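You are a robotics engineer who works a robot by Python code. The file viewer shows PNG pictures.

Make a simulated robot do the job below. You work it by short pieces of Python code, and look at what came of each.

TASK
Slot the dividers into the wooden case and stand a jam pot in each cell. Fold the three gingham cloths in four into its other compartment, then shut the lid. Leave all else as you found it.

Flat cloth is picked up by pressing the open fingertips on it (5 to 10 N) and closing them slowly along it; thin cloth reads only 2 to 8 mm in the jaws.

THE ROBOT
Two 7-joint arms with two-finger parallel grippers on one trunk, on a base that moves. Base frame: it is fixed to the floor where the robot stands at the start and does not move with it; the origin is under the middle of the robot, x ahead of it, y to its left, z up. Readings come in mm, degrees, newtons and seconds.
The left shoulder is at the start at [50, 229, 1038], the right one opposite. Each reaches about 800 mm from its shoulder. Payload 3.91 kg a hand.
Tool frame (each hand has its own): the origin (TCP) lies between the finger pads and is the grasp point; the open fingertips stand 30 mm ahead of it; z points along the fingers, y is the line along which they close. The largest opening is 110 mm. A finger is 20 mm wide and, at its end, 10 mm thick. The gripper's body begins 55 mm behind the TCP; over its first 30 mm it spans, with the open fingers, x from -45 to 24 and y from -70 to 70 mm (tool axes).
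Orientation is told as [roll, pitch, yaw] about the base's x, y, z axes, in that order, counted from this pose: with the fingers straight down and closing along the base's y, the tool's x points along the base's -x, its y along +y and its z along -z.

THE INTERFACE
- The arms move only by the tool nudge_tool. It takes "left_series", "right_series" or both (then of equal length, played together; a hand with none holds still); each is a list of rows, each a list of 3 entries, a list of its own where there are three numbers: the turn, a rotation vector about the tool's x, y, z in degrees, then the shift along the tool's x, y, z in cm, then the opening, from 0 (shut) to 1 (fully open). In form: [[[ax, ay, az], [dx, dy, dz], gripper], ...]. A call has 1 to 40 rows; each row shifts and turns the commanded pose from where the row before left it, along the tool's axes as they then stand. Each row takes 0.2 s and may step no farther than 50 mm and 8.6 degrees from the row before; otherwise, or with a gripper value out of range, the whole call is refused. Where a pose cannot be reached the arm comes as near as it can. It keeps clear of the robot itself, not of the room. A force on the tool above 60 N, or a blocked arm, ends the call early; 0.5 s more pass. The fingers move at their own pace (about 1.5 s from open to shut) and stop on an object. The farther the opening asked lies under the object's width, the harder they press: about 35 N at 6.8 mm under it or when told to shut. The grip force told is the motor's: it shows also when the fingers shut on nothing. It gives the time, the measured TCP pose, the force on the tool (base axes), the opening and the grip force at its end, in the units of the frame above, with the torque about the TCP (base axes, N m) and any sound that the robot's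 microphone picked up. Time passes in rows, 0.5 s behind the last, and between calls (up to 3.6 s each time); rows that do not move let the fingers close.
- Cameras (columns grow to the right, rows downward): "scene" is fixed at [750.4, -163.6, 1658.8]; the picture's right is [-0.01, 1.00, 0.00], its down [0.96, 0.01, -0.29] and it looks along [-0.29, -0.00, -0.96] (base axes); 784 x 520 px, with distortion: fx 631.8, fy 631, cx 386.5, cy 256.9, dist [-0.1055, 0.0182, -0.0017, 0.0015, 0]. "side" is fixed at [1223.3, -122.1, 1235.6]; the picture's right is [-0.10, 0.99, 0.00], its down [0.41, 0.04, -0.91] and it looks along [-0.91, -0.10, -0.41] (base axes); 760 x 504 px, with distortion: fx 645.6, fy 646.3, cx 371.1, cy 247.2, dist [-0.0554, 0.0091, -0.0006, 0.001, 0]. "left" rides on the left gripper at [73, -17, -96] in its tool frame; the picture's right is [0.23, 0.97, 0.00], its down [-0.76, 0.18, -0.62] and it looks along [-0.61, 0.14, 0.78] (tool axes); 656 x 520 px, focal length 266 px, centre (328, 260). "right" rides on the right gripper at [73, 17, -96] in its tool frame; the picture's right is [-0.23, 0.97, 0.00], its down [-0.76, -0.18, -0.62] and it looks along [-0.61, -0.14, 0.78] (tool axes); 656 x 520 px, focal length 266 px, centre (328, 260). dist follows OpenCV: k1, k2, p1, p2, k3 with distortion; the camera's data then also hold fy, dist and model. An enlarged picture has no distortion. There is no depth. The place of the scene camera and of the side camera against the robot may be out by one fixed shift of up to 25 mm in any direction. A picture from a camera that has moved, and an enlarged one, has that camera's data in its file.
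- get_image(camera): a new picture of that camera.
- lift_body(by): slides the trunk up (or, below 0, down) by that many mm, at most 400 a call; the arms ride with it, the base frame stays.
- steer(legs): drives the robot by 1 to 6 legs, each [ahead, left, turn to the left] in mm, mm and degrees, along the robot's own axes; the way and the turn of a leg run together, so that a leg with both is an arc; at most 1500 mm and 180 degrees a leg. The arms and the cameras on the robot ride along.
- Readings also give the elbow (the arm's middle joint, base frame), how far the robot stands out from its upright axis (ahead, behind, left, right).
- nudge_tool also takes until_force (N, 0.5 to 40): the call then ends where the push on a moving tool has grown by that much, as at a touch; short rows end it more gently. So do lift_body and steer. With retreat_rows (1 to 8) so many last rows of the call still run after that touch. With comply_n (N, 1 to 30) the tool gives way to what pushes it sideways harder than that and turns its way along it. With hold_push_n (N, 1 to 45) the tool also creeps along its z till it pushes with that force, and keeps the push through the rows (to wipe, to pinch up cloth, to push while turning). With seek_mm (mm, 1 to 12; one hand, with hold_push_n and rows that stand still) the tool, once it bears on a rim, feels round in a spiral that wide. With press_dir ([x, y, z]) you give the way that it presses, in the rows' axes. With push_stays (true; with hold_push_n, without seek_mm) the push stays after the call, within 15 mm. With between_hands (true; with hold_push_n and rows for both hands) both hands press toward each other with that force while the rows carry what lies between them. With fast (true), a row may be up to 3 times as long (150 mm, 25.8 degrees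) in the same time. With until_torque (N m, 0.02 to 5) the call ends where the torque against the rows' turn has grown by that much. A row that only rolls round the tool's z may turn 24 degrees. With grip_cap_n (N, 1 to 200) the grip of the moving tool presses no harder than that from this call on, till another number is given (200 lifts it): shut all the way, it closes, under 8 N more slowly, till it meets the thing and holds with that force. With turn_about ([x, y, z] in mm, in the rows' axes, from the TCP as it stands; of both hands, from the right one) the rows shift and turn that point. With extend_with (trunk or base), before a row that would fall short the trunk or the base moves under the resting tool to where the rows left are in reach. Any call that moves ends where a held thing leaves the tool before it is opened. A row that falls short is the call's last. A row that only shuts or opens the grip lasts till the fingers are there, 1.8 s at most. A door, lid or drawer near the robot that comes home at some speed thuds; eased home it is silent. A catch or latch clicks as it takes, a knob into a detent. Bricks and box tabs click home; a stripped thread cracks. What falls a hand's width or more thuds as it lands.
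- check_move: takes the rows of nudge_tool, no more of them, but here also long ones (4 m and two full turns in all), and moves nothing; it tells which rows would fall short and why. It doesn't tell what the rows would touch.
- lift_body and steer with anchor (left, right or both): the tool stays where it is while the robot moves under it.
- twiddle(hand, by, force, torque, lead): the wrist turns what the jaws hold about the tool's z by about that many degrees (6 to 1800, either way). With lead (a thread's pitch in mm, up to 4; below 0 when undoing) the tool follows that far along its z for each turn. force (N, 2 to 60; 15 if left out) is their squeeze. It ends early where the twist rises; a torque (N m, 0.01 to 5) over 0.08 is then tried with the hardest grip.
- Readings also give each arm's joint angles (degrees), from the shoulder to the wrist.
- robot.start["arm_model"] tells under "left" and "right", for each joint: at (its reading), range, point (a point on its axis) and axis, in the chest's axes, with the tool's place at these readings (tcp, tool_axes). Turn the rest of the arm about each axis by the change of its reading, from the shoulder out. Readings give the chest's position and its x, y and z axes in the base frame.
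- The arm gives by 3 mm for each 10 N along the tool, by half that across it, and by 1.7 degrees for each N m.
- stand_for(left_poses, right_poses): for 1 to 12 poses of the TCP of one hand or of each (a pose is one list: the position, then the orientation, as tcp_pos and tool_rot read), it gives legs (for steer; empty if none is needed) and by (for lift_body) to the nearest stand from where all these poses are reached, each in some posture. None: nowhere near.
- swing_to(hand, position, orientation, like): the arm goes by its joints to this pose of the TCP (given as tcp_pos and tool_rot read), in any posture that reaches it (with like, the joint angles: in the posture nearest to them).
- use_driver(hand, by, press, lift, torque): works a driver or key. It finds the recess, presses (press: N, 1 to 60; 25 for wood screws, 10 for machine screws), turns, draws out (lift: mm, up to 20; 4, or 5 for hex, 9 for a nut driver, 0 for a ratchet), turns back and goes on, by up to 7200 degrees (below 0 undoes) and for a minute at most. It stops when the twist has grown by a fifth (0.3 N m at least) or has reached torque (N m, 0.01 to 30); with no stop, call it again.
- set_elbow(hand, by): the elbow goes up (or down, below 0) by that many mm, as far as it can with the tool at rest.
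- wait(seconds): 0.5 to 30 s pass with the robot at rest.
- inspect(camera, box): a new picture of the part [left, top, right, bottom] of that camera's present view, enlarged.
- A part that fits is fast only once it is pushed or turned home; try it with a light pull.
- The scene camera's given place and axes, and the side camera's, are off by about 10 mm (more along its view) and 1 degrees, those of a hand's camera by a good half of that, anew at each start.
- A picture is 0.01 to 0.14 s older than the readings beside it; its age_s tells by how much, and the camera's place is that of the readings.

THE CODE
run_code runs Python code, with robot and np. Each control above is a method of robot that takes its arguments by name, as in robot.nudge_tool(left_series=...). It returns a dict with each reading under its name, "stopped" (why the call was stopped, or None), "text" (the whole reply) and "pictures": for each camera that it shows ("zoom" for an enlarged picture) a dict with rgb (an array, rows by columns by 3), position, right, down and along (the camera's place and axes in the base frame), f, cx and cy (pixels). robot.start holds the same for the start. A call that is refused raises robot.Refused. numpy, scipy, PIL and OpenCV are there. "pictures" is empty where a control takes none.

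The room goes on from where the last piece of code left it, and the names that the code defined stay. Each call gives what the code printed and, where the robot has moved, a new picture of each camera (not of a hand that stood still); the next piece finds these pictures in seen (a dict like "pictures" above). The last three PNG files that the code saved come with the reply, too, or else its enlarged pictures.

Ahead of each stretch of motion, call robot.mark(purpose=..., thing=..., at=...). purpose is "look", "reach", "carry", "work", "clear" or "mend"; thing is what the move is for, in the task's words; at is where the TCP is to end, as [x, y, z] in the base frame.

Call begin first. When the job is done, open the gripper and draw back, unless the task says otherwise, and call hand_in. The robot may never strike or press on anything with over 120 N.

Request:
begin()

```text
The code runs in /workdir/runs/start0.
t: 0.0
left_tcp_pos: [415.0, 36.9, 1054.1]
left_tool_rot: [0.3, 0.0, 0.4]
left_force: [0.0, 0.0, 0.0]
left_moment: [0.0, 0.0, 0.0]
left_grip_width: 109.9
left_grasp_force: 0.0
left_joint angles: [108.0, 17.7, -74.8, 89.4, -72.1, 110.3, -102.4]
left_elbow: [335.0, 305.0, 1136.2]
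right_tcp_pos: [363.6, -358.2, 1082.9]
right_tool_rot: [0.1, -0.1, 0.0]
right_force: [0.0, 0.0, 0.0]
right_moment: [0.0, 0.0, 0.0]
right_grip_width: 109.9
right_grasp_force: 0.0
right_joint angles: [139.7, 67.9, -105.9, 102.6, -64.4, 115.2, -142.1]
right_elbow: [140.9, -509.0, 1137.1]
trunk travel left (down, up): [-258.0, 245.0]
robot x, y, heading: [-1.7, 2.7, -0.3]
stands out: [460.0, 300.0, 370.0, 570.0]
chest position: [-0.2, -0.2, 1037.8]
chest axes: [[1.0, 0.0, 0.0], [0.0, 1.0, 0.0], [0.0, 0.0, 1.0]]
at 0 s; pictures: scene, right, left, side
```

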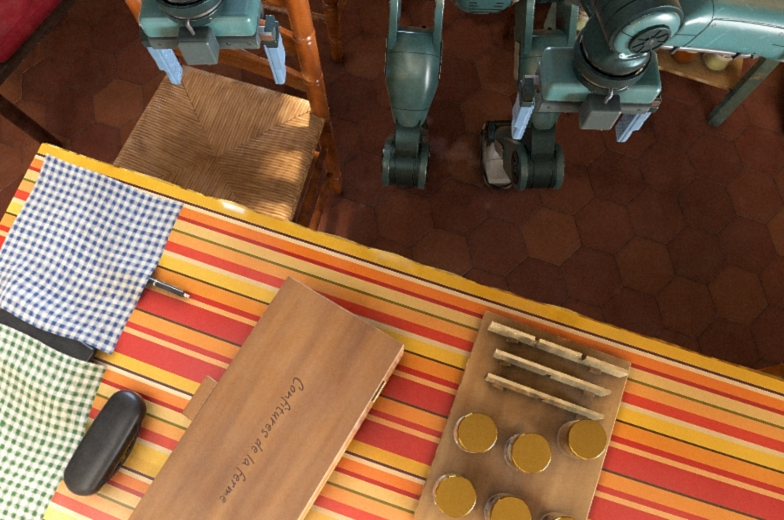

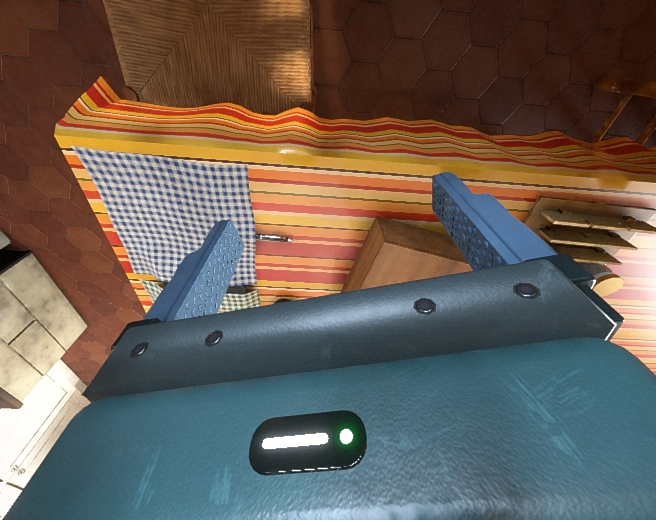

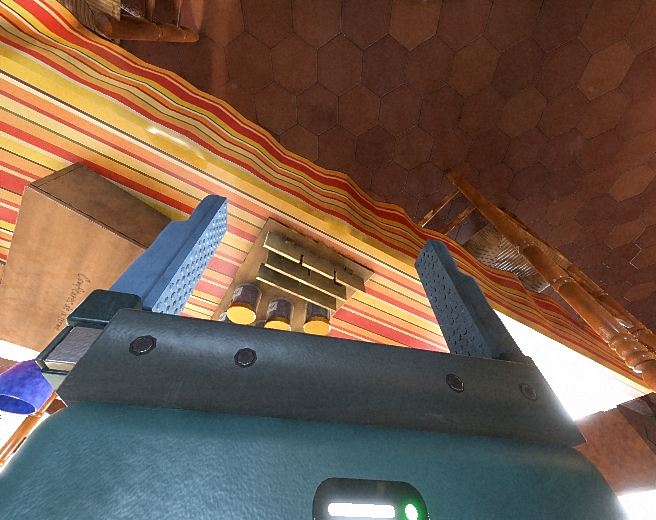

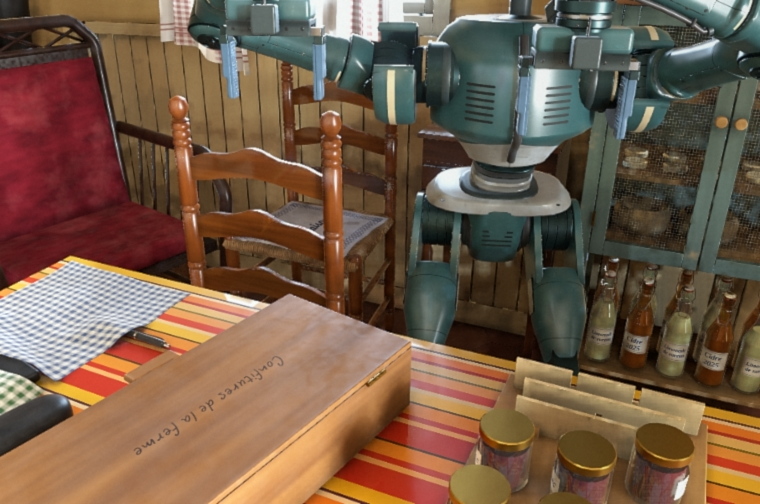

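```python
import json
print(robot.start.keys())
for k,v in robot.start['pictures'].items():
    print(k,{a:(b if a!='rgb' else b.shape) for a,b in v.items()})
print(robot.start['arm_model'])
print(robot.start['text'])
r=robot.inspect(camera='scene',box=[392,260,784,520])
print(r['text'])
print({a:(b if a!='rgb' else b.shape) for a,b in r['pictures']['zoom'].items()})
```

```text
dict_keys(['stopped', 'text', 't', 'left_tcp_pos', 'left_tool_rot', 'left_force', 'left_moment', 'left_grip_width', 'left_grasp_force', 'left_joint angles', 'left_elbow', 'right_tcp_pos', 'right_tool_rot', 'right_force', 'right_moment', 'right_grip_width', 'right_grasp_force', 'right_joint angles', 'right_elbow', 'trunk travel left (down, up)', 'robot x, y, heading', 'stands out', 'chest position', 'chest axes', 'pictures', 'arm_model'])
scene {'position': array([ 750.4, -163.6, 1658.8]), 'right': array([-0.0112,  0.9999,  0.    ]), 'down': array([ 0.9569,  0.0107, -0.2901]), 'along': array([-0.2901, -0.0032, -0.957 ]), 'f': 631.8, 'cx': 386.5, 'cy': 256.9, 'fy': 631.0, 'dist': array([-0.1055,  0.0182, -0.0017,  0.0015,  0.    ]), 'model': 'radial', 'age_s': 0.102, 'rgb': (520, 784, 3)}
right {'position': array([ 291.6, -341.1, 1178.3]), 'right': array([0.2274, 0.9738, 0.0021]), 'down': array([ 0.761 , -0.179 ,  0.6235]), 'along': array([ 0.6075, -0.1402, -0.7818]), 'f': 265.9, 'cx': 328.0, 'cy': 260.0, 'age_s': 0.121, 'rgb': (520, 656, 3)}
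left {'position': array([ 343.1,   19.2, 1150.7]), 'right': array([-0.2332,  0.9724,  0.0043]), 'down': array([0.7605, 0.1796, 0.624 ]), 'along': array([ 0.606 ,  0.1488, -0.7814]), 'f': 265.9, 'cx': 328.0, 'cy': 260.0, 'age_s': 0.111, 'rgb': (520, 656, 3)}
side {'position': array([1223.3, -122.1, 1235.6]), 'right': array([-0.1042,  0.9946,  0.    ]), 'down': array([ 0.4091,  0.0429, -0.9115]), 'along': array([-0.9065, -0.095 , -0.4114]), 'f': 645.6, 'cx': 371.1, 'cy': 247.2, 'fy': 646.3, 'dist': array([-0.0554,  0.0091, -0.0006,  0.001 ,  0.    ]), 'model': 'radial', 'age_s': 0.093, 'rgb': (504, 760, 3)}
{'left': {'at': [107.97, 17.69, -74.81, 89.44, -72.07, 110.29, -102.37], 'range': [[-66.0, 170.0], [-23.0, 147.0], [-147.0, 147.0], [2.0, 144.0], [-164.0, 164.0], [-115.0, 115.0], [-172.0, 172.0]], 'point': [[50.0, 164.6, 0.0], [50.0, 229.0, 0.0], [134.3, 257.3, 27.3], [334.9, 304.8, 97.9], [372.8, 223.1, 136.6], [415.0, 36.1, 206.5], [415.1, 36.4, 151.5]], 'axis': [[0.0, -1.0, 0.0], [-0.3085, 0.0, 0.9512], [-0.9063, -0.3038, -0.2939], [0.3734, -0.2496, -0.8935], [-0.2069, 0.9165, -0.3425], [0.9753, 0.2207, 0.0014], [-0.0004, -0.0047, 1.0]], 'slides': [False, False, False, False, False, False, False], 'tcp': [415.1, 37.0, 16.5], 'tool_axes': [[-1.0, -0.0066, -0.0004], [-0.0067, 1.0, 0.0047], [0.0004, 0.0047, -1.0]]}, 'right': {'at': [139.73, 67.87, -105.92, 102.58, -64.39, 115.18, -142.1], 'range': [[-66.0, 170.0], [-23.0, 147.0], [-147.0, 147.0], [2.0, 144.0], [-164.0, 164.0], [-115.0, 115.0], [-172.0, 172.0]], 'point': [[50.0, -164.6, 0.0], [50.0, -229.0, 0.0], [72.6, -315.1, 26.7], [141.2, -508.9, 99.2], [217.8, -472.1, 148.0], [363.3, -358.8, 235.3], [363.4, -358.7, 180.3]], 'axis': [[0.0, -1.0, 0.0], [0.763, 0.0, -0.6464], [0.2435, -0.9263, 0.2875], [-0.5695, 0.1034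, 0.8155], [0.7132, 0.5553, 0.4277], [-0.6146, 0.7888, 0.0008], [0.0014, 0.0021, -1.0]], 'slides': [False, False, False, False, False, False, False], 'tcp': [363.6, -358.4, 45.3], 'tool_axes': [[-1.0, -0.0005, -0.0014], [-0.0005, 1.0, 0.0021], [0.0014, 0.0021, -1.0]]}}
t: 0.0
left_tcp_pos: [415.0, 36.9, 1054.1]
left_tool_rot: [0.3, 0.0, 0.4]
left_force: [0.0, 0.0, 0.0]
left_moment: [0.0, 0.0, 0.0]
left_grip_width: 109.9
left_grasp_force: 0.0
left_joint angles: [108.0, 17.7, -74.8, 89.4, -72.1, 110.3, -102.4]
left_elbow: [335.0, 305.0, 1136.2]
right_tcp_pos: [363.6, -358.2, 1082.9]
right_tool_rot: [0.1, -0.1, 0.0]
right_force: [0.0, 0.0, 0.0]
right_moment: [0.0, 0.0, 0.0]
right_grip_width: 109.9
right_grasp_force: 0.0
right_joint angles: [139.7, 67.9, -105.9, 102.6, -64.4, 115.2, -142.1]
right_elbow: [140.9, -509.0, 1137.1]
trunk travel left (down, up): [-258.0, 245.0]
robot x, y, heading: [-1.7, 2.7, -0.3]
stands out: [460.0, 300.0, 370.0, 570.0]
chest position: [-0.2, -0.2, 1037.8]
chest axes: [[1.0, 0.0, 0.0], [0.0, 1.0, 0.0], [0.0, 0.0, 1.0]]
1.87 times; it has an f, cx and cy of its own
{'position': array([ 750.4, -163.6, 1658.8]), 'right': array([-0.0112,  0.9999,  0.    ]), 'down': array([ 0.9569,  0.0107, -0.2901]), 'along': array([-0.2901, -0.0032, -0.957 ]), 'f': 1183.5, 'cx': -8.6, 'cy': -5.9, 'age_s': 0.102, 'rgb': (521, 784, 3)}
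at 0 s; pictures: 002_zoom.png
```

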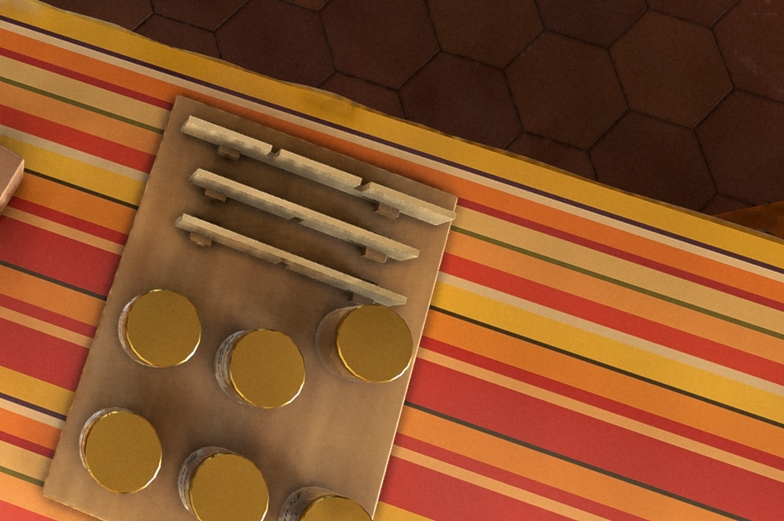

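```python
from PIL import Image
import cv2
def zoom(cam,box,name=None):
    r=robot.inspect(camera=cam,box=box)
    z=r['pictures']['zoom']
    if name: Image.fromarray(z['rgb']).save(name)
    return z
Z={}
Z['a']=zoom('scene',[470,295,650,430],'a.png')
Z['b']=zoom('side',[440,340,760,504],'b.png')
Z['c']=zoom('scene',[0,130,260,520],'c.png')
```

```text
at 0 s; pictures: a.png, b.png, c.png
```

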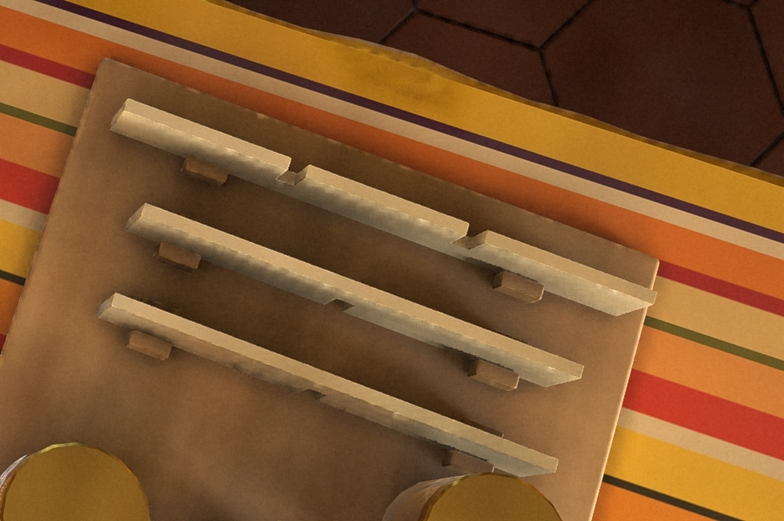

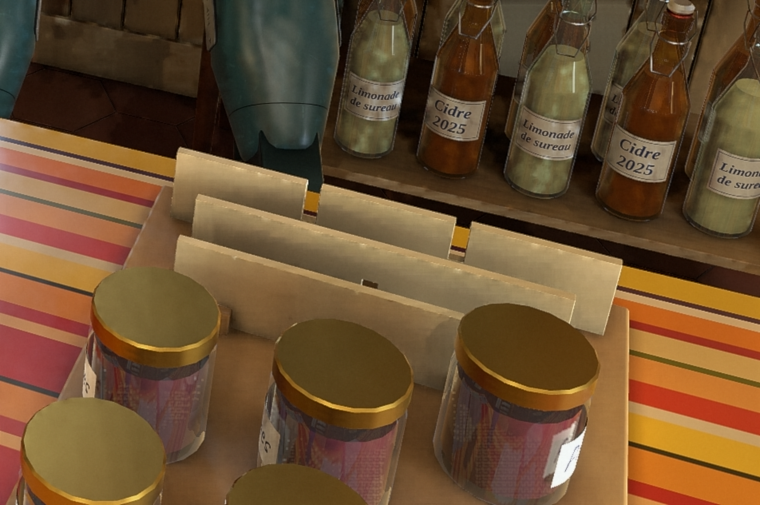

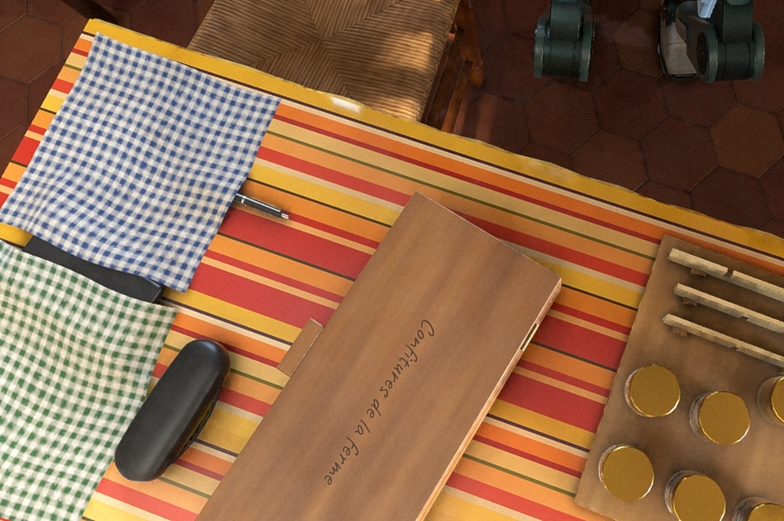

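```python
Z['d']=zoom('scene',[0,230,230,420],'a.png')
Z['e']=zoom('side',[0,240,260,480],'b.png')
Z['f']=zoom('side',[100,270,480,504],'c.png')
def ray(p,u,v):
    x=(u-p['cx'])/p['f']; y=(v-p['cy'])/p.get('fy',p['f'])
    if 'dist' in p and p['dist'] is not None:
        K=np.array([[p['f'],0,p['cx']],[0,p.get('fy',p['f']),p['cy']],[0,0,1]])
        q=cv2.undistortPointsIter(np.array([[[u,v]]],float),K,np.array(p['dist'],float),None,None,(cv2.TERM_CRITERIA_COUNT|cv2.TERM_CRITERIA_EPS,50,1e-9))[0,0]
        x,y=q
    d=np.array(p['along'])+x*np.array(p['right'])+y*np.array(p['down'])
    return np.array(p['position'],float),d/np.linalg.norm(d)
def onz(p,u,v,z):
    o,d=ray(p,u,v); return o+d*(z-o[2])/d[2]
def tri(*obs):
    A=np.zeros((3,3));b=np.zeros(3);R=[]
    for p,u,v in obs:
        o,d=ray(p,u,v);M=np.eye(3)-np.outer(d,d);A+=M;b+=M@o;R.append((o,M))
    X=np.linalg.solve(A,b)
    return X,[round(float(np.linalg.norm(M@(X-o))),1) for o,M in R]
def proj(p,X):
    X=np.atleast_2d(np.array(X,float))-np.array(p['position'])
    z=X@np.array(p['along']);x=X@np.array(p['right'])/z;y=X@np.array(p['down'])/z
    if 'dist' in p:
        k1,k2,p1,p2,k3=p['dist'];r2=x*x+y*y;k=1+k1*r2+k2*r2**2+k3*r2**3
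        x,y=x*k+2*p1*x*y+p2*(r2+2*x*x),y*k+p1*(r2+2*y*y)+2*p2*x*y
    return np.stack([x*p['f']+p['cx'],y*p.get('fy',p['f'])+p['cy']],1)
np.set_printoptions(precision=1,suppress=True,linewidth=160)
S0=robot.start['pictures']
sc,sd,r0,l0=S0['scene'],S0['side'],S0['right'],S0['left']
print('case top corner R',tri((sc,289,277),(sd,290,294)), tri((sc,289,277),(sd,290,294),(r0,377,218),(l0,24,185)))
print('case top corner L',tri((sc,403,345),(sd,411,342)))
print('table corner',tri((sc,43,144),(sd,70,257)),tri((sc,43,144),(sd,70,257),(r0,54,133)))
print('blue corner',tri((sc,183,204),(sd,190,293)),tri((sc,183,204),(sd,190,293),(r0,248,167)))
print('pen tip',tri((sc,189,296),(sd,169,346)),tri((sc,189,296),(sd,169,346),(r0,292,240)))
print('pot',tri((sc,476,432),(sd,507,427)),tri((sc,586,438),(sd,665,441)))
```

```text
case top corner R (array([ 536.2, -294.7,  855.7]), [0.0, 0.0]) (array([ 526.2, -301.7,  840.8]), [7.2, 8.9, 29.8, 24.7])
case top corner L (array([ 623.9, -142.5,  852.2]), [1.3, 1.3])
table corner (array([ 299.9, -728.3,  773. ]), [5.7, 5.7]) (array([ 296.6, -732. ,  772.3]), [7.9, 4.2, 4.7])
blue corner (array([ 402.3, -479.8,  774.2]), [2.8, 2.8]) (array([ 401.1, -483.7,  774. ]), [6.2, 0.5, 6.7])
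pen tip (array([ 545.7, -455.6,  774.2]), [2.6, 2.6]) (array([ 544.1, -460. ,  773.1]), [6.4, 0.8, 7.1])
pot (array([732.1, -47.5, 833. ]), [2.5, 2.5]) (array([740.5,  94.3, 834.2]), [3.3, 3.3])
at 0 s; pictures: a.png, b.png, c.png
```

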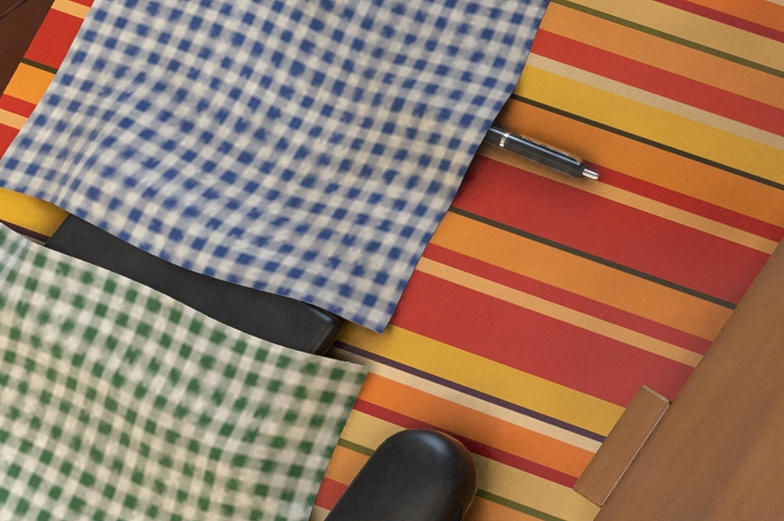

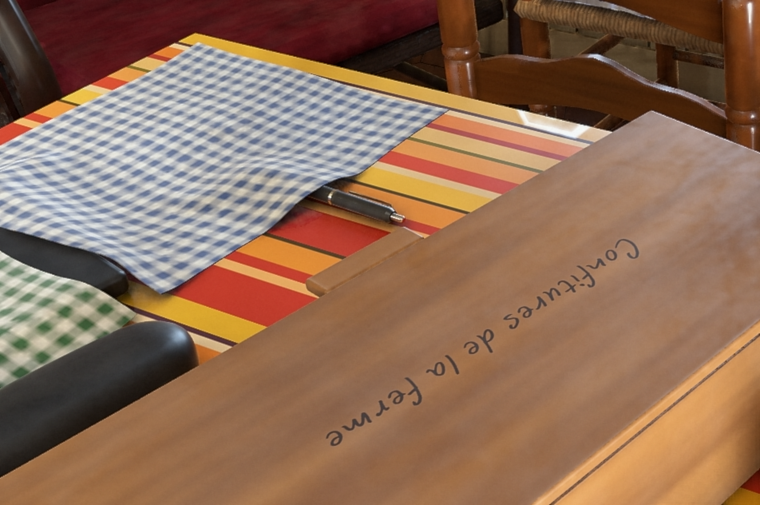

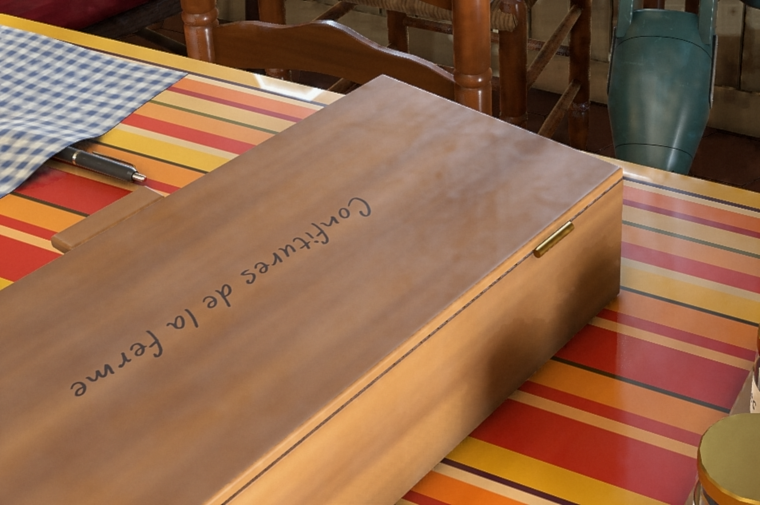

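```python
Z['g']=zoom('right',[40,120,340,350],'a.png')
Z['h']=zoom('left',[0,140,260,440],'b.png')
Z['i']=zoom('left',[200,190,400,350],'c.png')
```

```text
at 0 s; pictures: a.png, b.png, c.png
```

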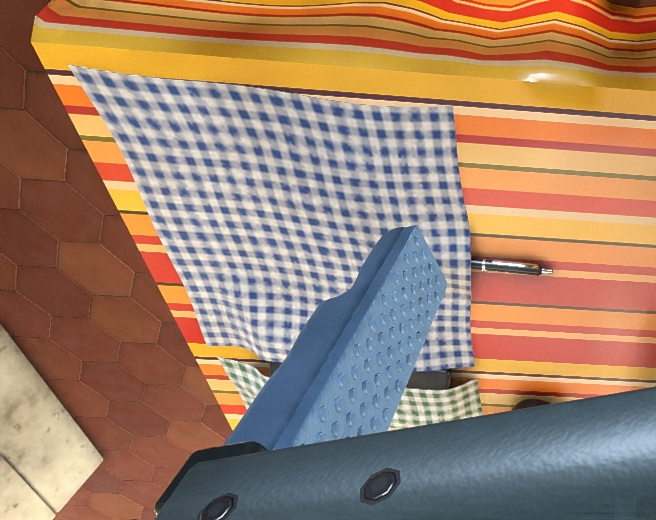

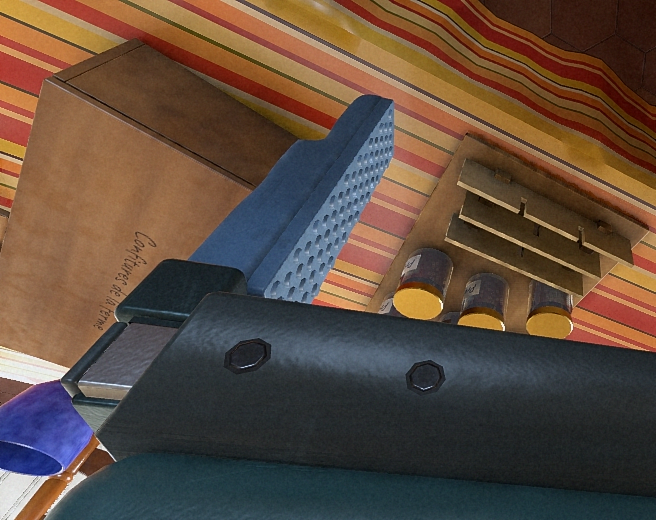

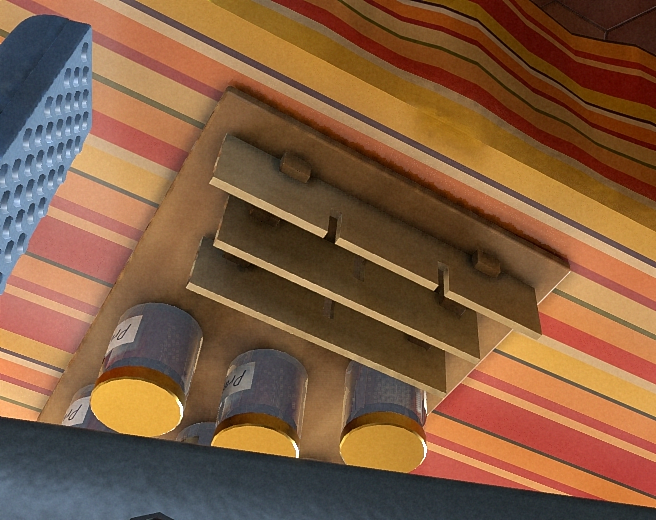

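```python
def rect(p,z,x0,x1,y0,y1,s=1.0,ang=0,org=(0,0),grid=50,name=None):
    # top view: picture up = +u (ahead), picture left = +v
    us=np.arange(x1,x0,-1/s);vs=np.arange(y1,y0,-1/s)
    U,V=np.meshgrid(us,vs,indexing='ij')
    c,sn=np.cos(np.radians(ang)),np.sin(np.radians(ang))
    X=np.stack([org[0]+c*U-sn*V,org[1]+sn*U+c*V,np.full_like(U,z)],-1).reshape(-1,3)
    uv=proj(p,X)
    dz=(X-np.array(p['position']))@np.array(p['along'])
    uv[dz<=1]=-10
    im=cv2.remap(p['rgb'],uv[:,0].reshape(U.shape).astype(np.float32),uv[:,1].reshape(U.shape).astype(np.float32),cv2.INTER_CUBIC)
    im=np.ascontiguousarray(im)
    if grid:
        for u in np.arange(np.ceil(x0/grid)*grid,x1,grid):
            r=int((x1-u)*s); cv2.line(im,(0,r),(12,r),(255,255,255),1); cv2.putText(im,str(int(u)),(14,r+4),0,0.38,(255,255,255),1)
            for v in np.arange(np.ceil(y0/grid)*grid,y1,grid):
                cv2.drawMarker(im,(int((y1-v)*s),r),(0,255,255),cv2.MARKER_CROSS,5,1)
        for v in np.arange(np.ceil(y0/grid)*grid,y1,grid):
            c_=int((y1-v)*s); cv2.putText(im,str(int(v)),(c_-12,12),0,0.38,(255,255,255),1)
    if name: Image.fromarray(im).save(name)
    return im
rect(sc,770,200,950,-850,450,0.85,name='a.png');
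rect(r0,770,200,1000,-900,300,0.85,name='b.png');
rect(l0,770,200,1400,-900,700,0.65,grid=100,name='c.png');
a,b,i=Z['a'],Z['b'],Z['i']
for n,pa,pb,pi in [('long L',(126,101),(178,148),(211,182)),('long R',(657,293),(622,260),(540,335)),('s1 L',(145,205),(196,195),(215,243)),('s1 R',(583,367),(576,293),(478,360)),('s2 L',(113,294),(179,235),(187,286))]:
    print(n,tri((a,*pa),(b,*pb)),tri((a,*pa),(b,*pb),(i,*pi)))
print(tri((a,658,262),(b,629,307)),tri((a,105,59),(b,163,187)))
```

```text
long L (array([585.5, -21.2, 814.5]), [1.4, 1.4]) (array([590.8, -21.2, 821.1]), [4.7, 2.5, 3.8])
long R (array([652.8, 166.4, 813.3]), [2.2, 2.2]) (array([656.1, 164.1, 818.4]), [3.7, 2.8, 1.9])
s1 L (array([623.2, -16. , 813.6]), [1.0, 1.0]) (array([628.1, -16.1, 820.3]), [4.4, 2.6, 3.8])
s1 R (array([679. , 137.6, 813.9]), [2.4, 2.4]) (array([682.1, 135.8, 819. ]), [3.9, 2.8, 2.1])
s2 L (array([655. , -27.9, 813.4]), [1.7, 1.7]) (array([659.8, -27.7, 820.4]), [5.1, 2.7, 4.1])
(array([636.9, 182.8, 775.3]), [2.3, 2.3]) (array([561.3, -22.4, 773.9]), [0.9, 0.9])
at 0 s; pictures: a.png, b.png, c.png
```

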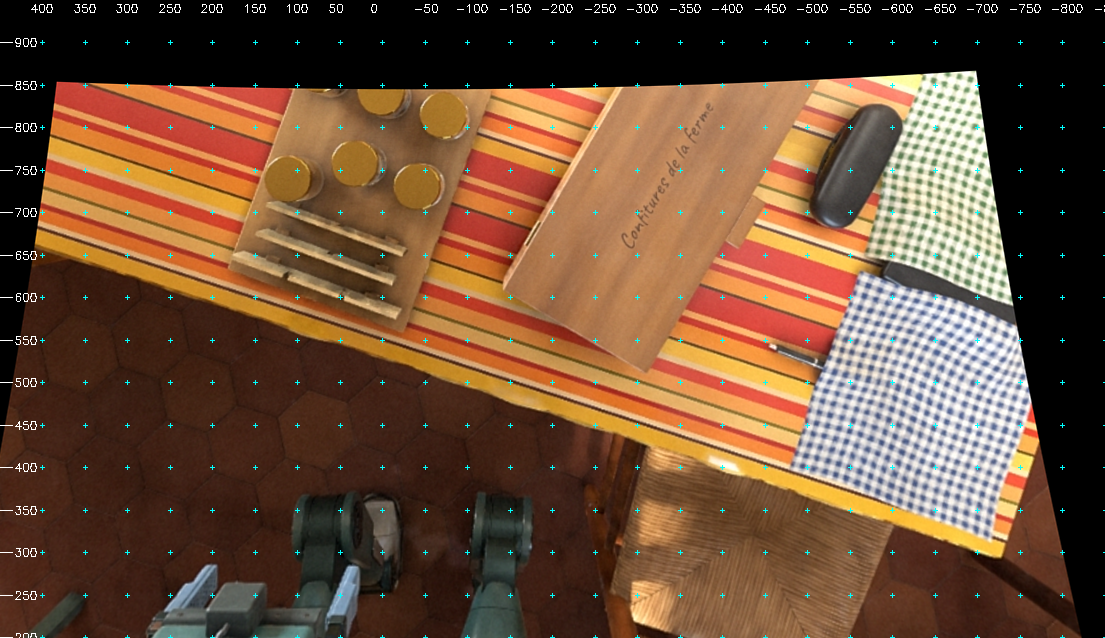

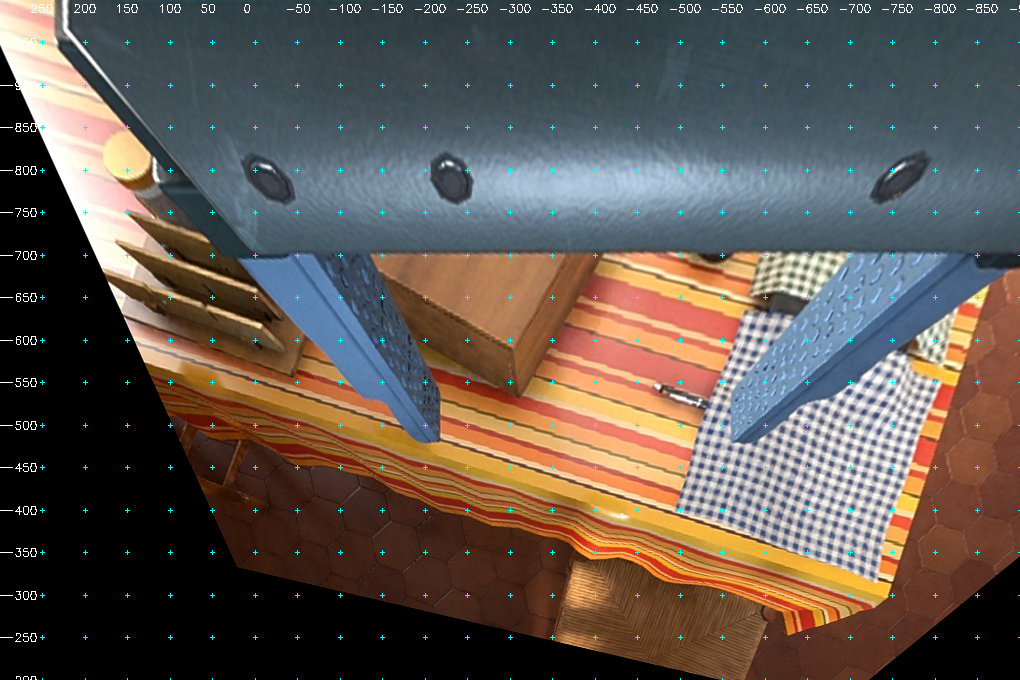

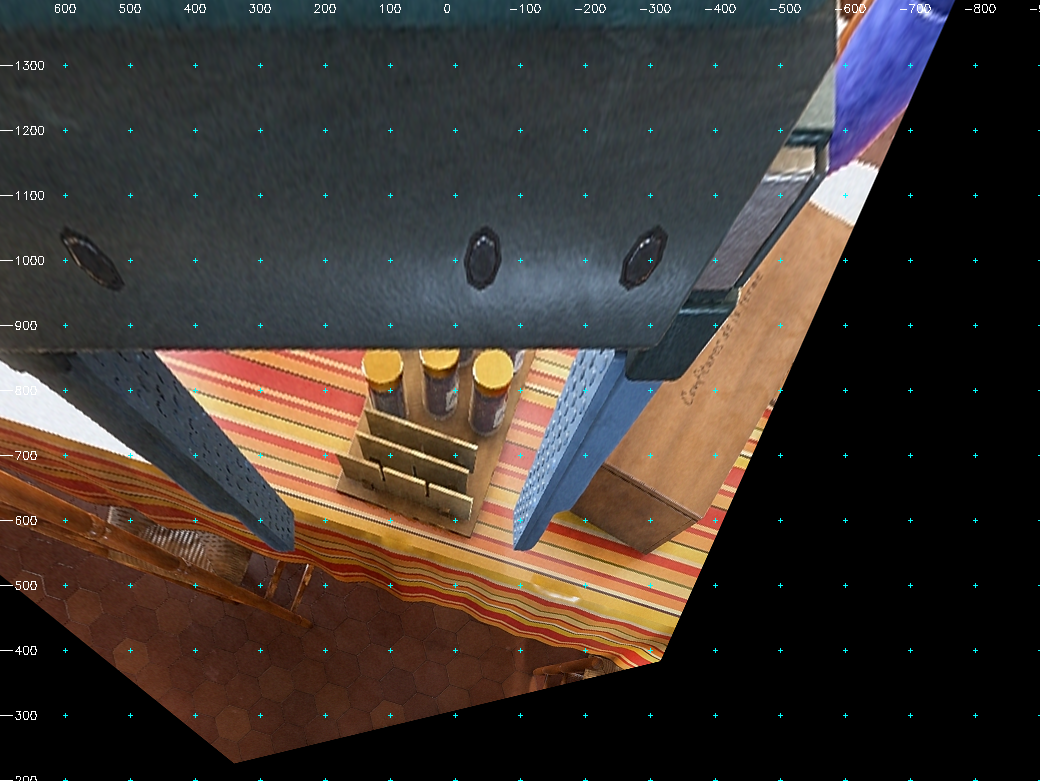

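```python
rect(r0,0,-300,2200,-2400,900,0.33,grid=200,name='a.png');
rect(sc,0,-900,900,-1500,1100,0.42,grid=200,name='b.png');
rect(l0,0,-300,2200,-1200,2400,0.3,grid=200,name='c.png');
def vline(p,pts):
    # vertical plane through the camera
    ds=[ray(p,*q)[1][:2] for q in pts]; d=np.mean([x/np.linalg.norm(x) for x in ds],0)
    return np.array(p['position'][:2]),d/np.linalg.norm(d)
def isect(a,b):
    t=np.linalg.solve(np.array([a[1],-b[1]]).T,b[0]-a[0]);return a[0]+t[0]*a[1]
print('post foot',onz(sc,336,192,0),'left cam',onz(l0,195,35,0))
for z in (450,700,850,950): print(z,onz(sc,300,0,z),onz(sc,318,100,z))
for x in (100,50,0,-50,-100):
    for q in [(331,112),(178,96)]:
        o,d=ray(sd,*q);print(o+d*(x-o[0])/d[0],end=' ')
    print()
print('seat',onz(sc,190,67,450),onz(sc,324,110,450),onz(sc,115,163,450),onz(sc,292,220,450))
```

```text
post foot [  56.6 -314.6    0. ] left cam [ 412.5 -410.3    0. ]
450 [-239.4 -376.6  450. ] [  28.1 -321.   450. ]
700 [ -34.7 -332.5  700. ] [ 177.5 -288.5  700. ]
850 [  88.1 -306.1  850. ] [ 267.1 -268.9  850. ]
950 [ 170.  -288.5  950. ] [ 326.9 -255.9  950. ]
[ 100.  -311.2  984.6] [ 100.  -590.6 1008.4] 
[  50.  -319.6  973.4] [  50.  -611.5  998.3] 
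[   0.  -328.1  962.3] [   0.  -632.3  988.2] 
[ -50.  -336.5  951.1] [ -50.  -653.2  978.1] 
[-100.  -344.9  939.9] [-100. -674.  968.] 
seat [ -57.3 -614.9  450. ] [  52.8 -306.8  450. ] [ 180.3 -752.6  450. ] [ 307.4 -361.5  450. ]
at 0 s; pictures: a.png, b.png, c.png
```

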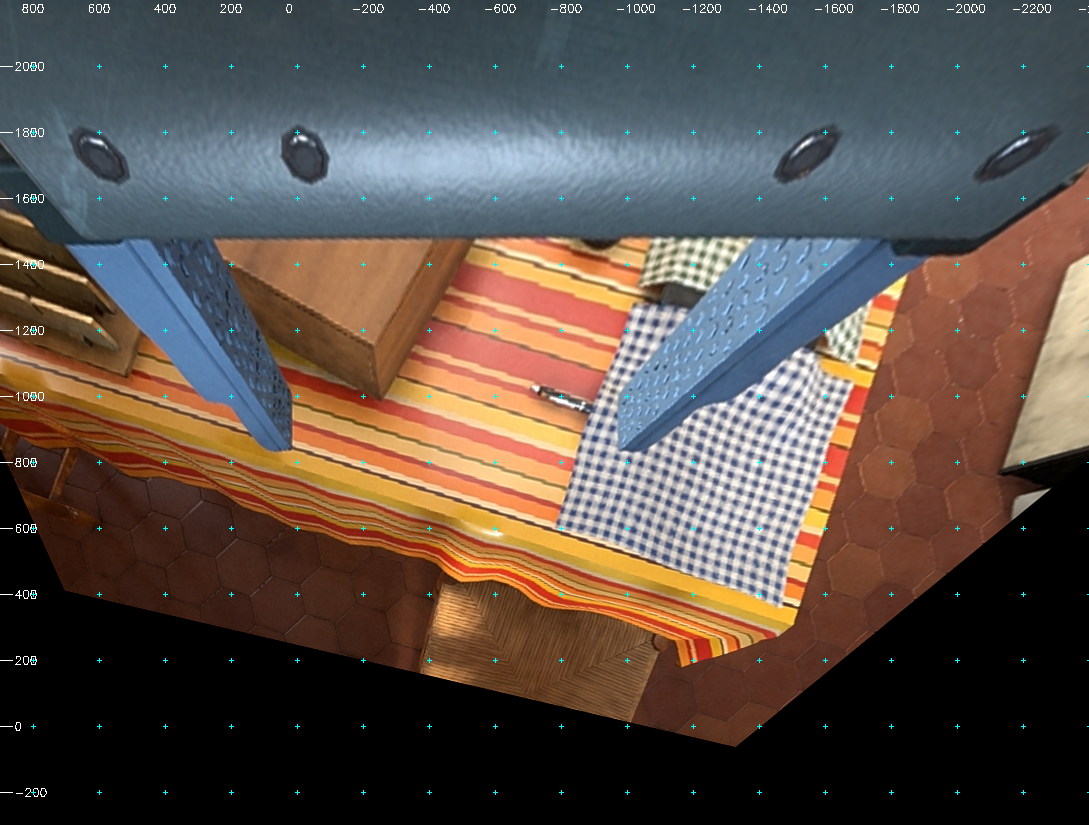

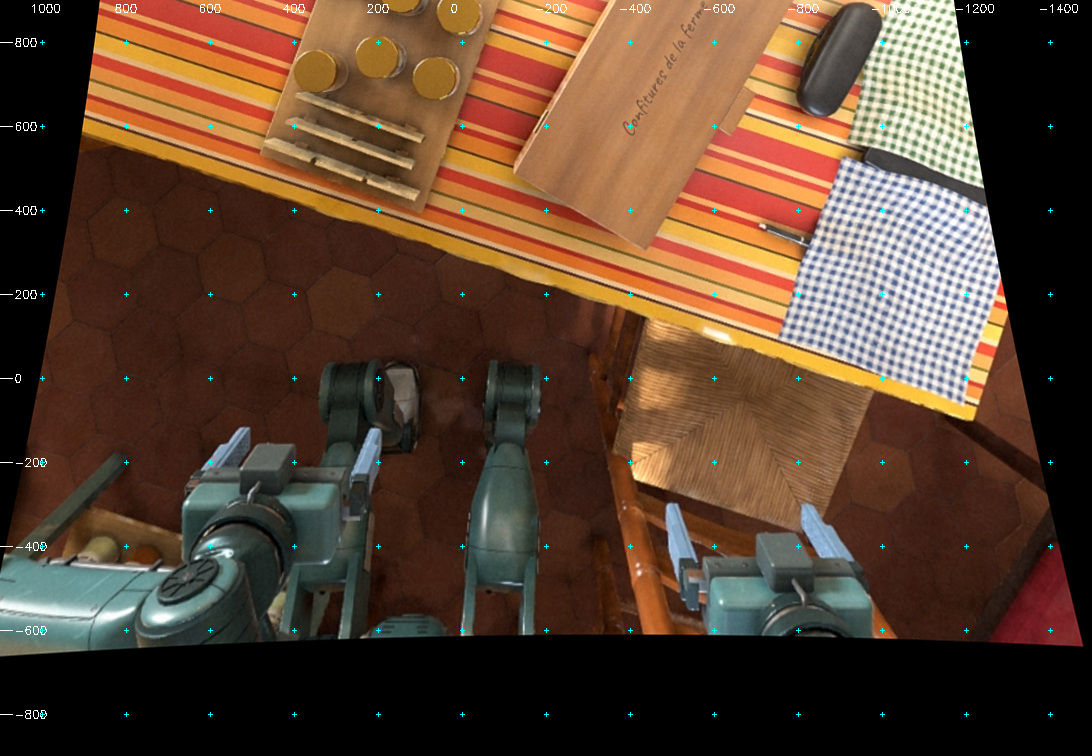

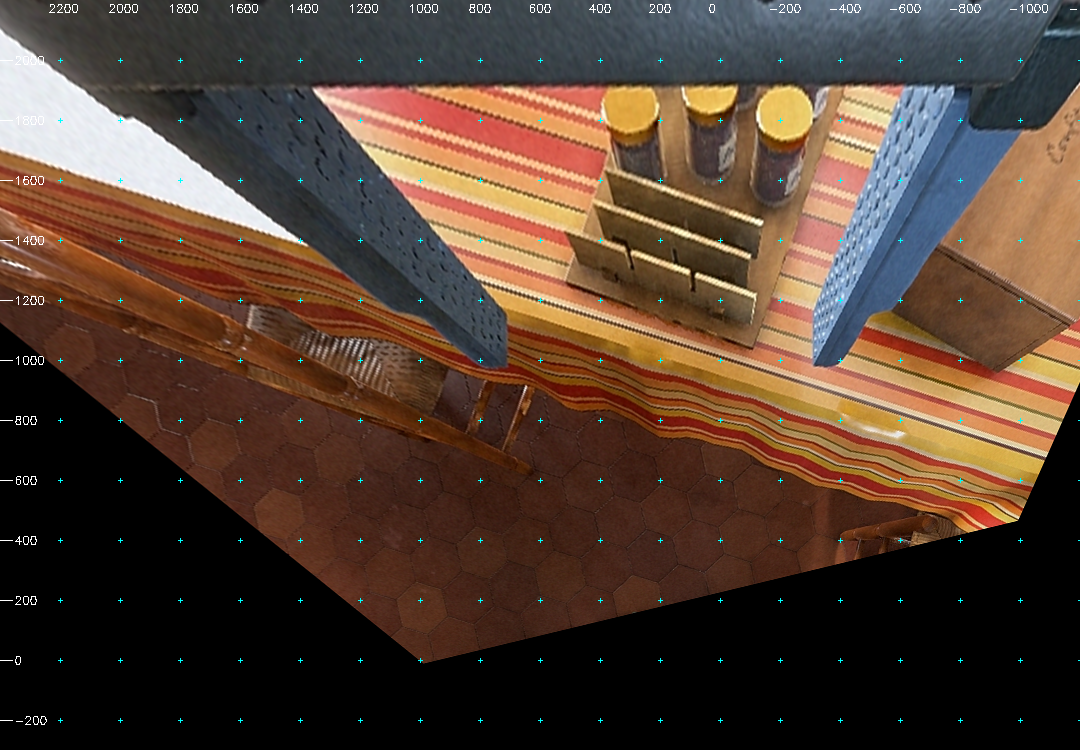

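```python
Z['j']=zoom('scene',[270,0,620,230],'a.png')
Z['k']=zoom('side',[260,0,700,400],'b.png')
print(robot.stand_for(left_poses=[[620,70,820,0,0,-20],[850,70,830,0,0,-20],[670,-270,820,0,0,-30]]))
print(robot.stand_for(right_poses=[[880,-640,800,0,0,-20]]))
print(robot.stand_for(right_poses=[[700,-640,800,0,0,-20]]))
```

```text
{'stopped': None, 'text': 'legs: [[150.0, 0.0, 0.0], [0.0, 0.0, -60.0]]\nby: 0.0', 'legs': [[150.0, 0.0, 0.0], [0.0, 0.0, -60.0]], 'by': 0.0, 'pictures': {}}
{'stopped': None, 'text': 'legs: None\nby: None', 'legs': None, 'by': None, 'pictures': {}}
{'stopped': None, 'text': 'legs: None\nby: None', 'legs': None, 'by': None, 'pictures': {}}
at 0 s; pictures: scene, side, a.png, b.png
```

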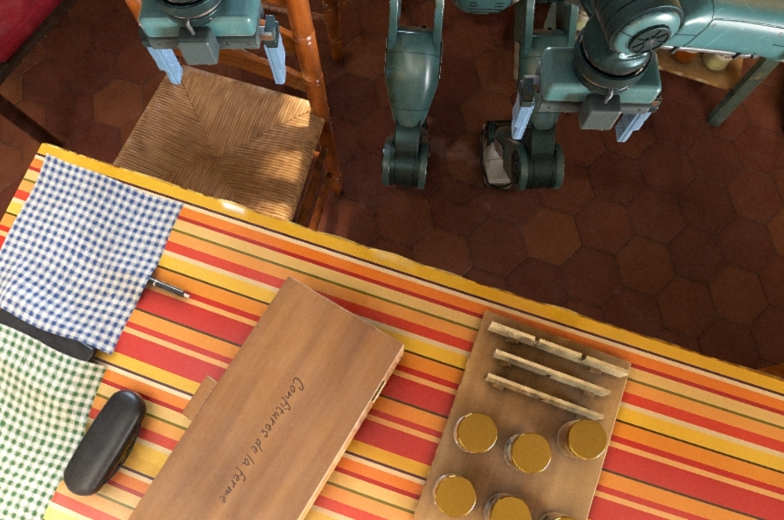

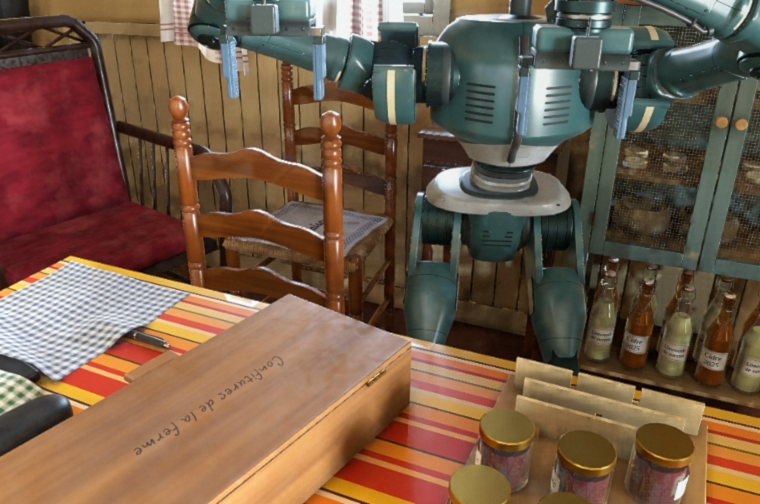

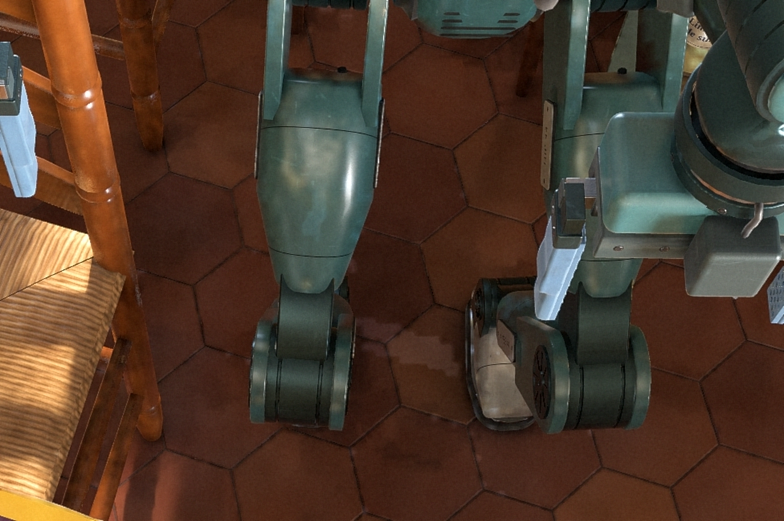

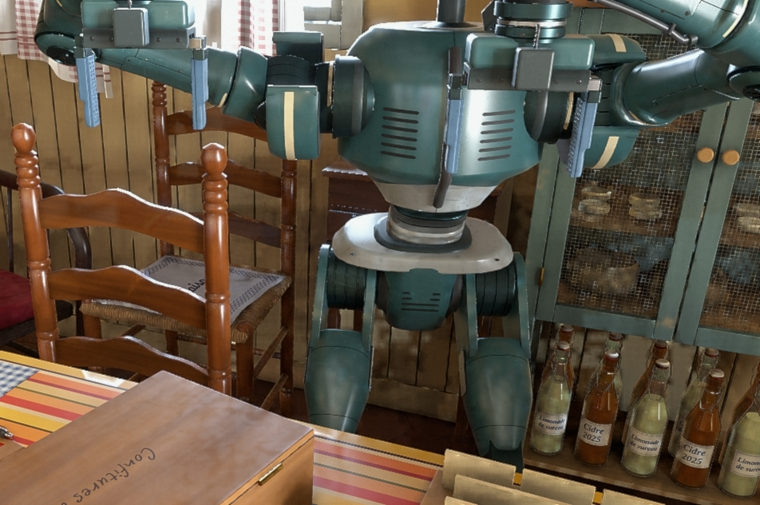

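```python
import time
t0=time.time()
for h,p in [('right',[500,-640,800,0,0,-20]),('right',[600,-640,800,0,0,-20]),('right',[650,-640,800,0,0,-20]),('right',[800,-300,820,0,0,-30]),('right',[880,-380,820,0,0,-30]),('left',[880,-380,820,0,0,-30]),('left',[850,70,830,0,0,-20]),('left',[950,70,830,0,0,-20]),('left',[1100,70,830,0,0,-20]),('left',[880,-640,800,0,0,-20]),('right',[880,-640,800,0,-40,-20]),('right',[880,-640,800,0,0,70])]:
    r=robot.stand_for(**{h+'_poses':[p]});print(h,p,r['legs'],r['by'],round(time.time()-t0,1))
```

```text
right [500, -640, 800, 0, 0, -20] [[150.0, 0.0, 0.0], [0.0, 0.0, 15.0]] 0.0 0.6
right [600, -640, 800, 0, 0, -20] [[150.0, 0.0, 0.0], [0.0, 0.0, 15.0]] 0.0 1.1
right [650, -640, 800, 0, 0, -20] [[150.0, 0.0, 0.0], [0.0, 0.0, 30.0]] 0.0 1.5
right [800, -300, 820, 0, 0, -30] [[150.0, 0.0, 0.0], [0.0, 0.0, 30.0]] 0.0 1.9
right [880, -380, 820, 0, 0, -30] [[225.0, 0.0, 0.0], [0.0, 0.0, 60.0]] 0.0 2.2
left [880, -380, 820, 0, 0, -30] None None 2.5
left [850, 70, 830, 0, 0, -20] [[225.0, 0.0, 0.0], [0.0, 0.0, -30.0]] 0.0 2.9
left [950, 70, 830, 0, 0, -20] [[225.0, 75.0, 0.0], [0.0, 0.0, -90.0]] 0.0 3.2
left [1100, 70, 830, 0, 0, -20] None None 3.5
left [880, -640, 800, 0, 0, -20] [[525.0, -1200.0, 0.0]] 0.0 3.8
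right [880, -640, 800, 0, -40, -20] None None 4.1
right [880, -640, 800, 0, 0, 70] None None 4.4
at 0 s; pictures: scene, side
```

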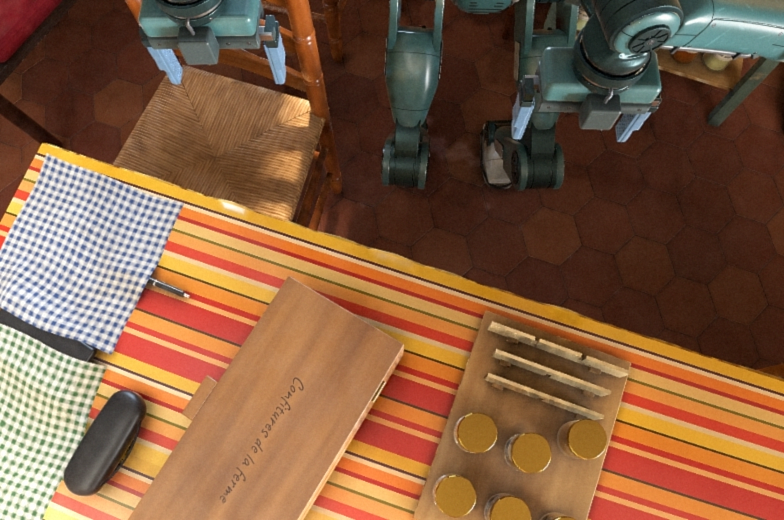

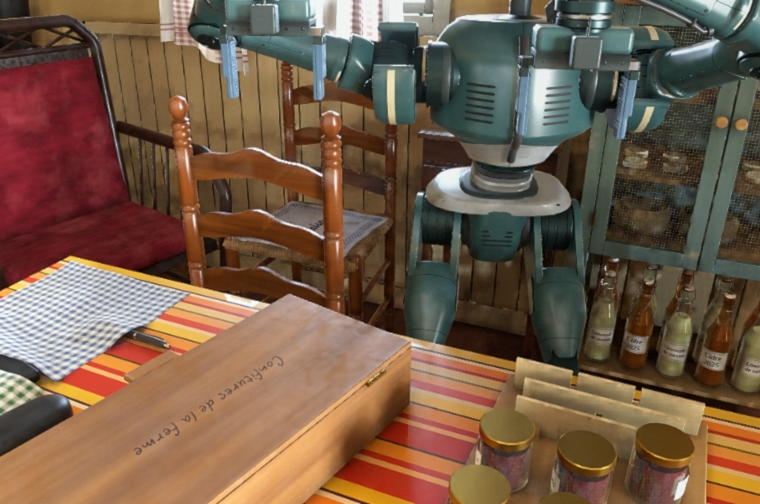

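```python
from scipy.spatial.transform import Rotation as Rot
from scipy.optimize import least_squares
AM=robot.start['arm_model']
R_DOWN=np.diag([-1.,1,-1])
def rpy2R(r): return Rot.from_euler('xyz',r,degrees=True).as_matrix()@R_DOWN
def R2rpy(R): return Rot.from_matrix(R@R_DOWN.T).as_euler('xyz',degrees=True)
def Rz(a): return Rot.from_euler('z',a,degrees=True).as_matrix()
def Rax(ax,a): 
    ax=np.array(ax,float);ax=ax/np.linalg.norm(ax);t=np.radians(a);K=np.array([[0,-ax[2],ax[1]],[ax[2],0,-ax[0]],[-ax[1],ax[0],0]])
    return np.eye(3)+np.sin(t)*K+(1-np.cos(t))*K@K
def fk(h,q,jac=False):
    m=AM[h];R=np.eye(3);t=np.zeros(3);pts=[];axs=[]
    for i in range(7):
        p=R@np.array(m['point'][i])+t;a=R@np.array(m['axis'][i]);a/=np.linalg.norm(a);pts.append(p);axs.append(a)
        Ri=Rax(a,q[i]-m['at'][i]);R=Ri@R;t=Ri@(t-p)+p
    P=R@np.array(m['tcp'])+t;RR=R@np.array(m['tool_axes']).T
    if jac:
        J=np.zeros((6,7))
        for i in range(7): J[:3,i]=np.cross(axs[i],P-pts[i]);J[3:,i]=axs[i]
        return P,RR,np.array(pts),J
    return P,RR,np.array(pts)
def ik(h,P,R,q0,elz=None,it=60):
    # P,R in chest axes
    q=np.array(q0,float);rg=np.array(AM[h]['range']);W=np.array([1,1,1,200,200,200.])
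    for k in range(it):
        p,r,pts,J=fk(h,q,True)
        e=np.r_[P-p,Rot.from_matrix(R@r.T).as_rotvec()]*W;Jw=J*W[:,None]
        if elz is not None:
            je=np.zeros(7)
            for i in range(3): je[i]=np.cross(J[3:,i],pts[3]-pts[i])[2]
            Jw=np.vstack([Jw,0.05*je]);e=np.r_[e,0.05*(elz-pts[3][2])]
        act=np.ones(7,bool)
        for _ in range(3):
            Ja=Jw*act;dq=np.degrees(Ja.T@np.linalg.solve(Ja@Ja.T+25*np.eye(len(e)),e))
            s=max(1,np.abs(dq).max()/15);qn=q+dq/s;bad=((qn<rg[:,0]+1)|(qn>rg[:,1]-1))&act
            if not bad.any():break
            act&=~bad
        qn=np.clip(qn,rg[:,0]+1,rg[:,1]-1)
        if np.abs(qn-q).max()<0.01:break
        q=qn
    p,r,pts=fk(h,q)
    return q,np.linalg.norm(P-p),np.degrees(np.linalg.norm(Rot.from_matrix(R@r.T).as_rotvec())),pts
print(fk('right',AM['right']['at'])[:2],rpy2R([0.1,-0.1,0]))
d,e,f=Z['d'],Z['e'],Z['f']
print('tab near',tri((d,645,385),(e,404,229)),'tab far',tri((d,574,488),(e,307,278)))
print('tab root near',tri((d,670,402),(e,424,238)),'far',onz(d,599,507,853))
print('hinge',tri((sc,380,389),(sd,377,376)))
for q in [(476,432),(530,452),(586,438),(456,495),(510,514)]: print(onz(sc,*q,833))
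print(onz(sc,130,520,854),onz(sc,303,520,854),onz(sc,289,277,854),onz(sc,403,345,854))
print('lid dia',np.linalg.norm(onz(sc,455,432,833)-onz(sc,497,432,833)))
print('far corner of case, left cam',onz(l0,0,338,854),onz(l0,30,352,854))
Z['l']=zoom('scene',[400,390,640,520],'a.png')
Z['m']=zoom('scene',[260,260,440,440],'b.png')
```

```text
(array([ 363.6, -358.4,   45.3]), array([[-1., -0.,  0.],
       [-0.,  1.,  0.],
       [-0.,  0., -1.]])) [[-1. -0.  0.]
 [-0.  1.  0.]
 [-0.  0. -1.]]
tab near (array([ 667.5, -395.6,  850.7]), [1.9, 1.9]) tab far (array([ 716.6, -424.4,  852.7]), [2.1, 2.1])
tab root near (array([ 675.4, -382.1,  851.4]), [1.5, 1.5]) far [ 724.5 -409.5  853. ]
hinge (array([ 679.7, -172.9,  844.9]), [0.2, 0.2])
[732. -50. 833.]
[756.9  18.2 833. ]
[739.8  91.3 833. ]
[809.4 -76.6 833. ]
[832.3  -9.7 833. ]
[ 847.4 -476.9  854. ] [ 839.6 -263.5  854. ] [ 535.7 -294.9  854. ] [ 624.2 -143.9  854. ]
lid dia 53.61412872995579
far corner of case, left cam [ 892.  -471.3  854. ] [ 931.2 -438.   854. ]
at 0 s; pictures: a.png, b.png
```

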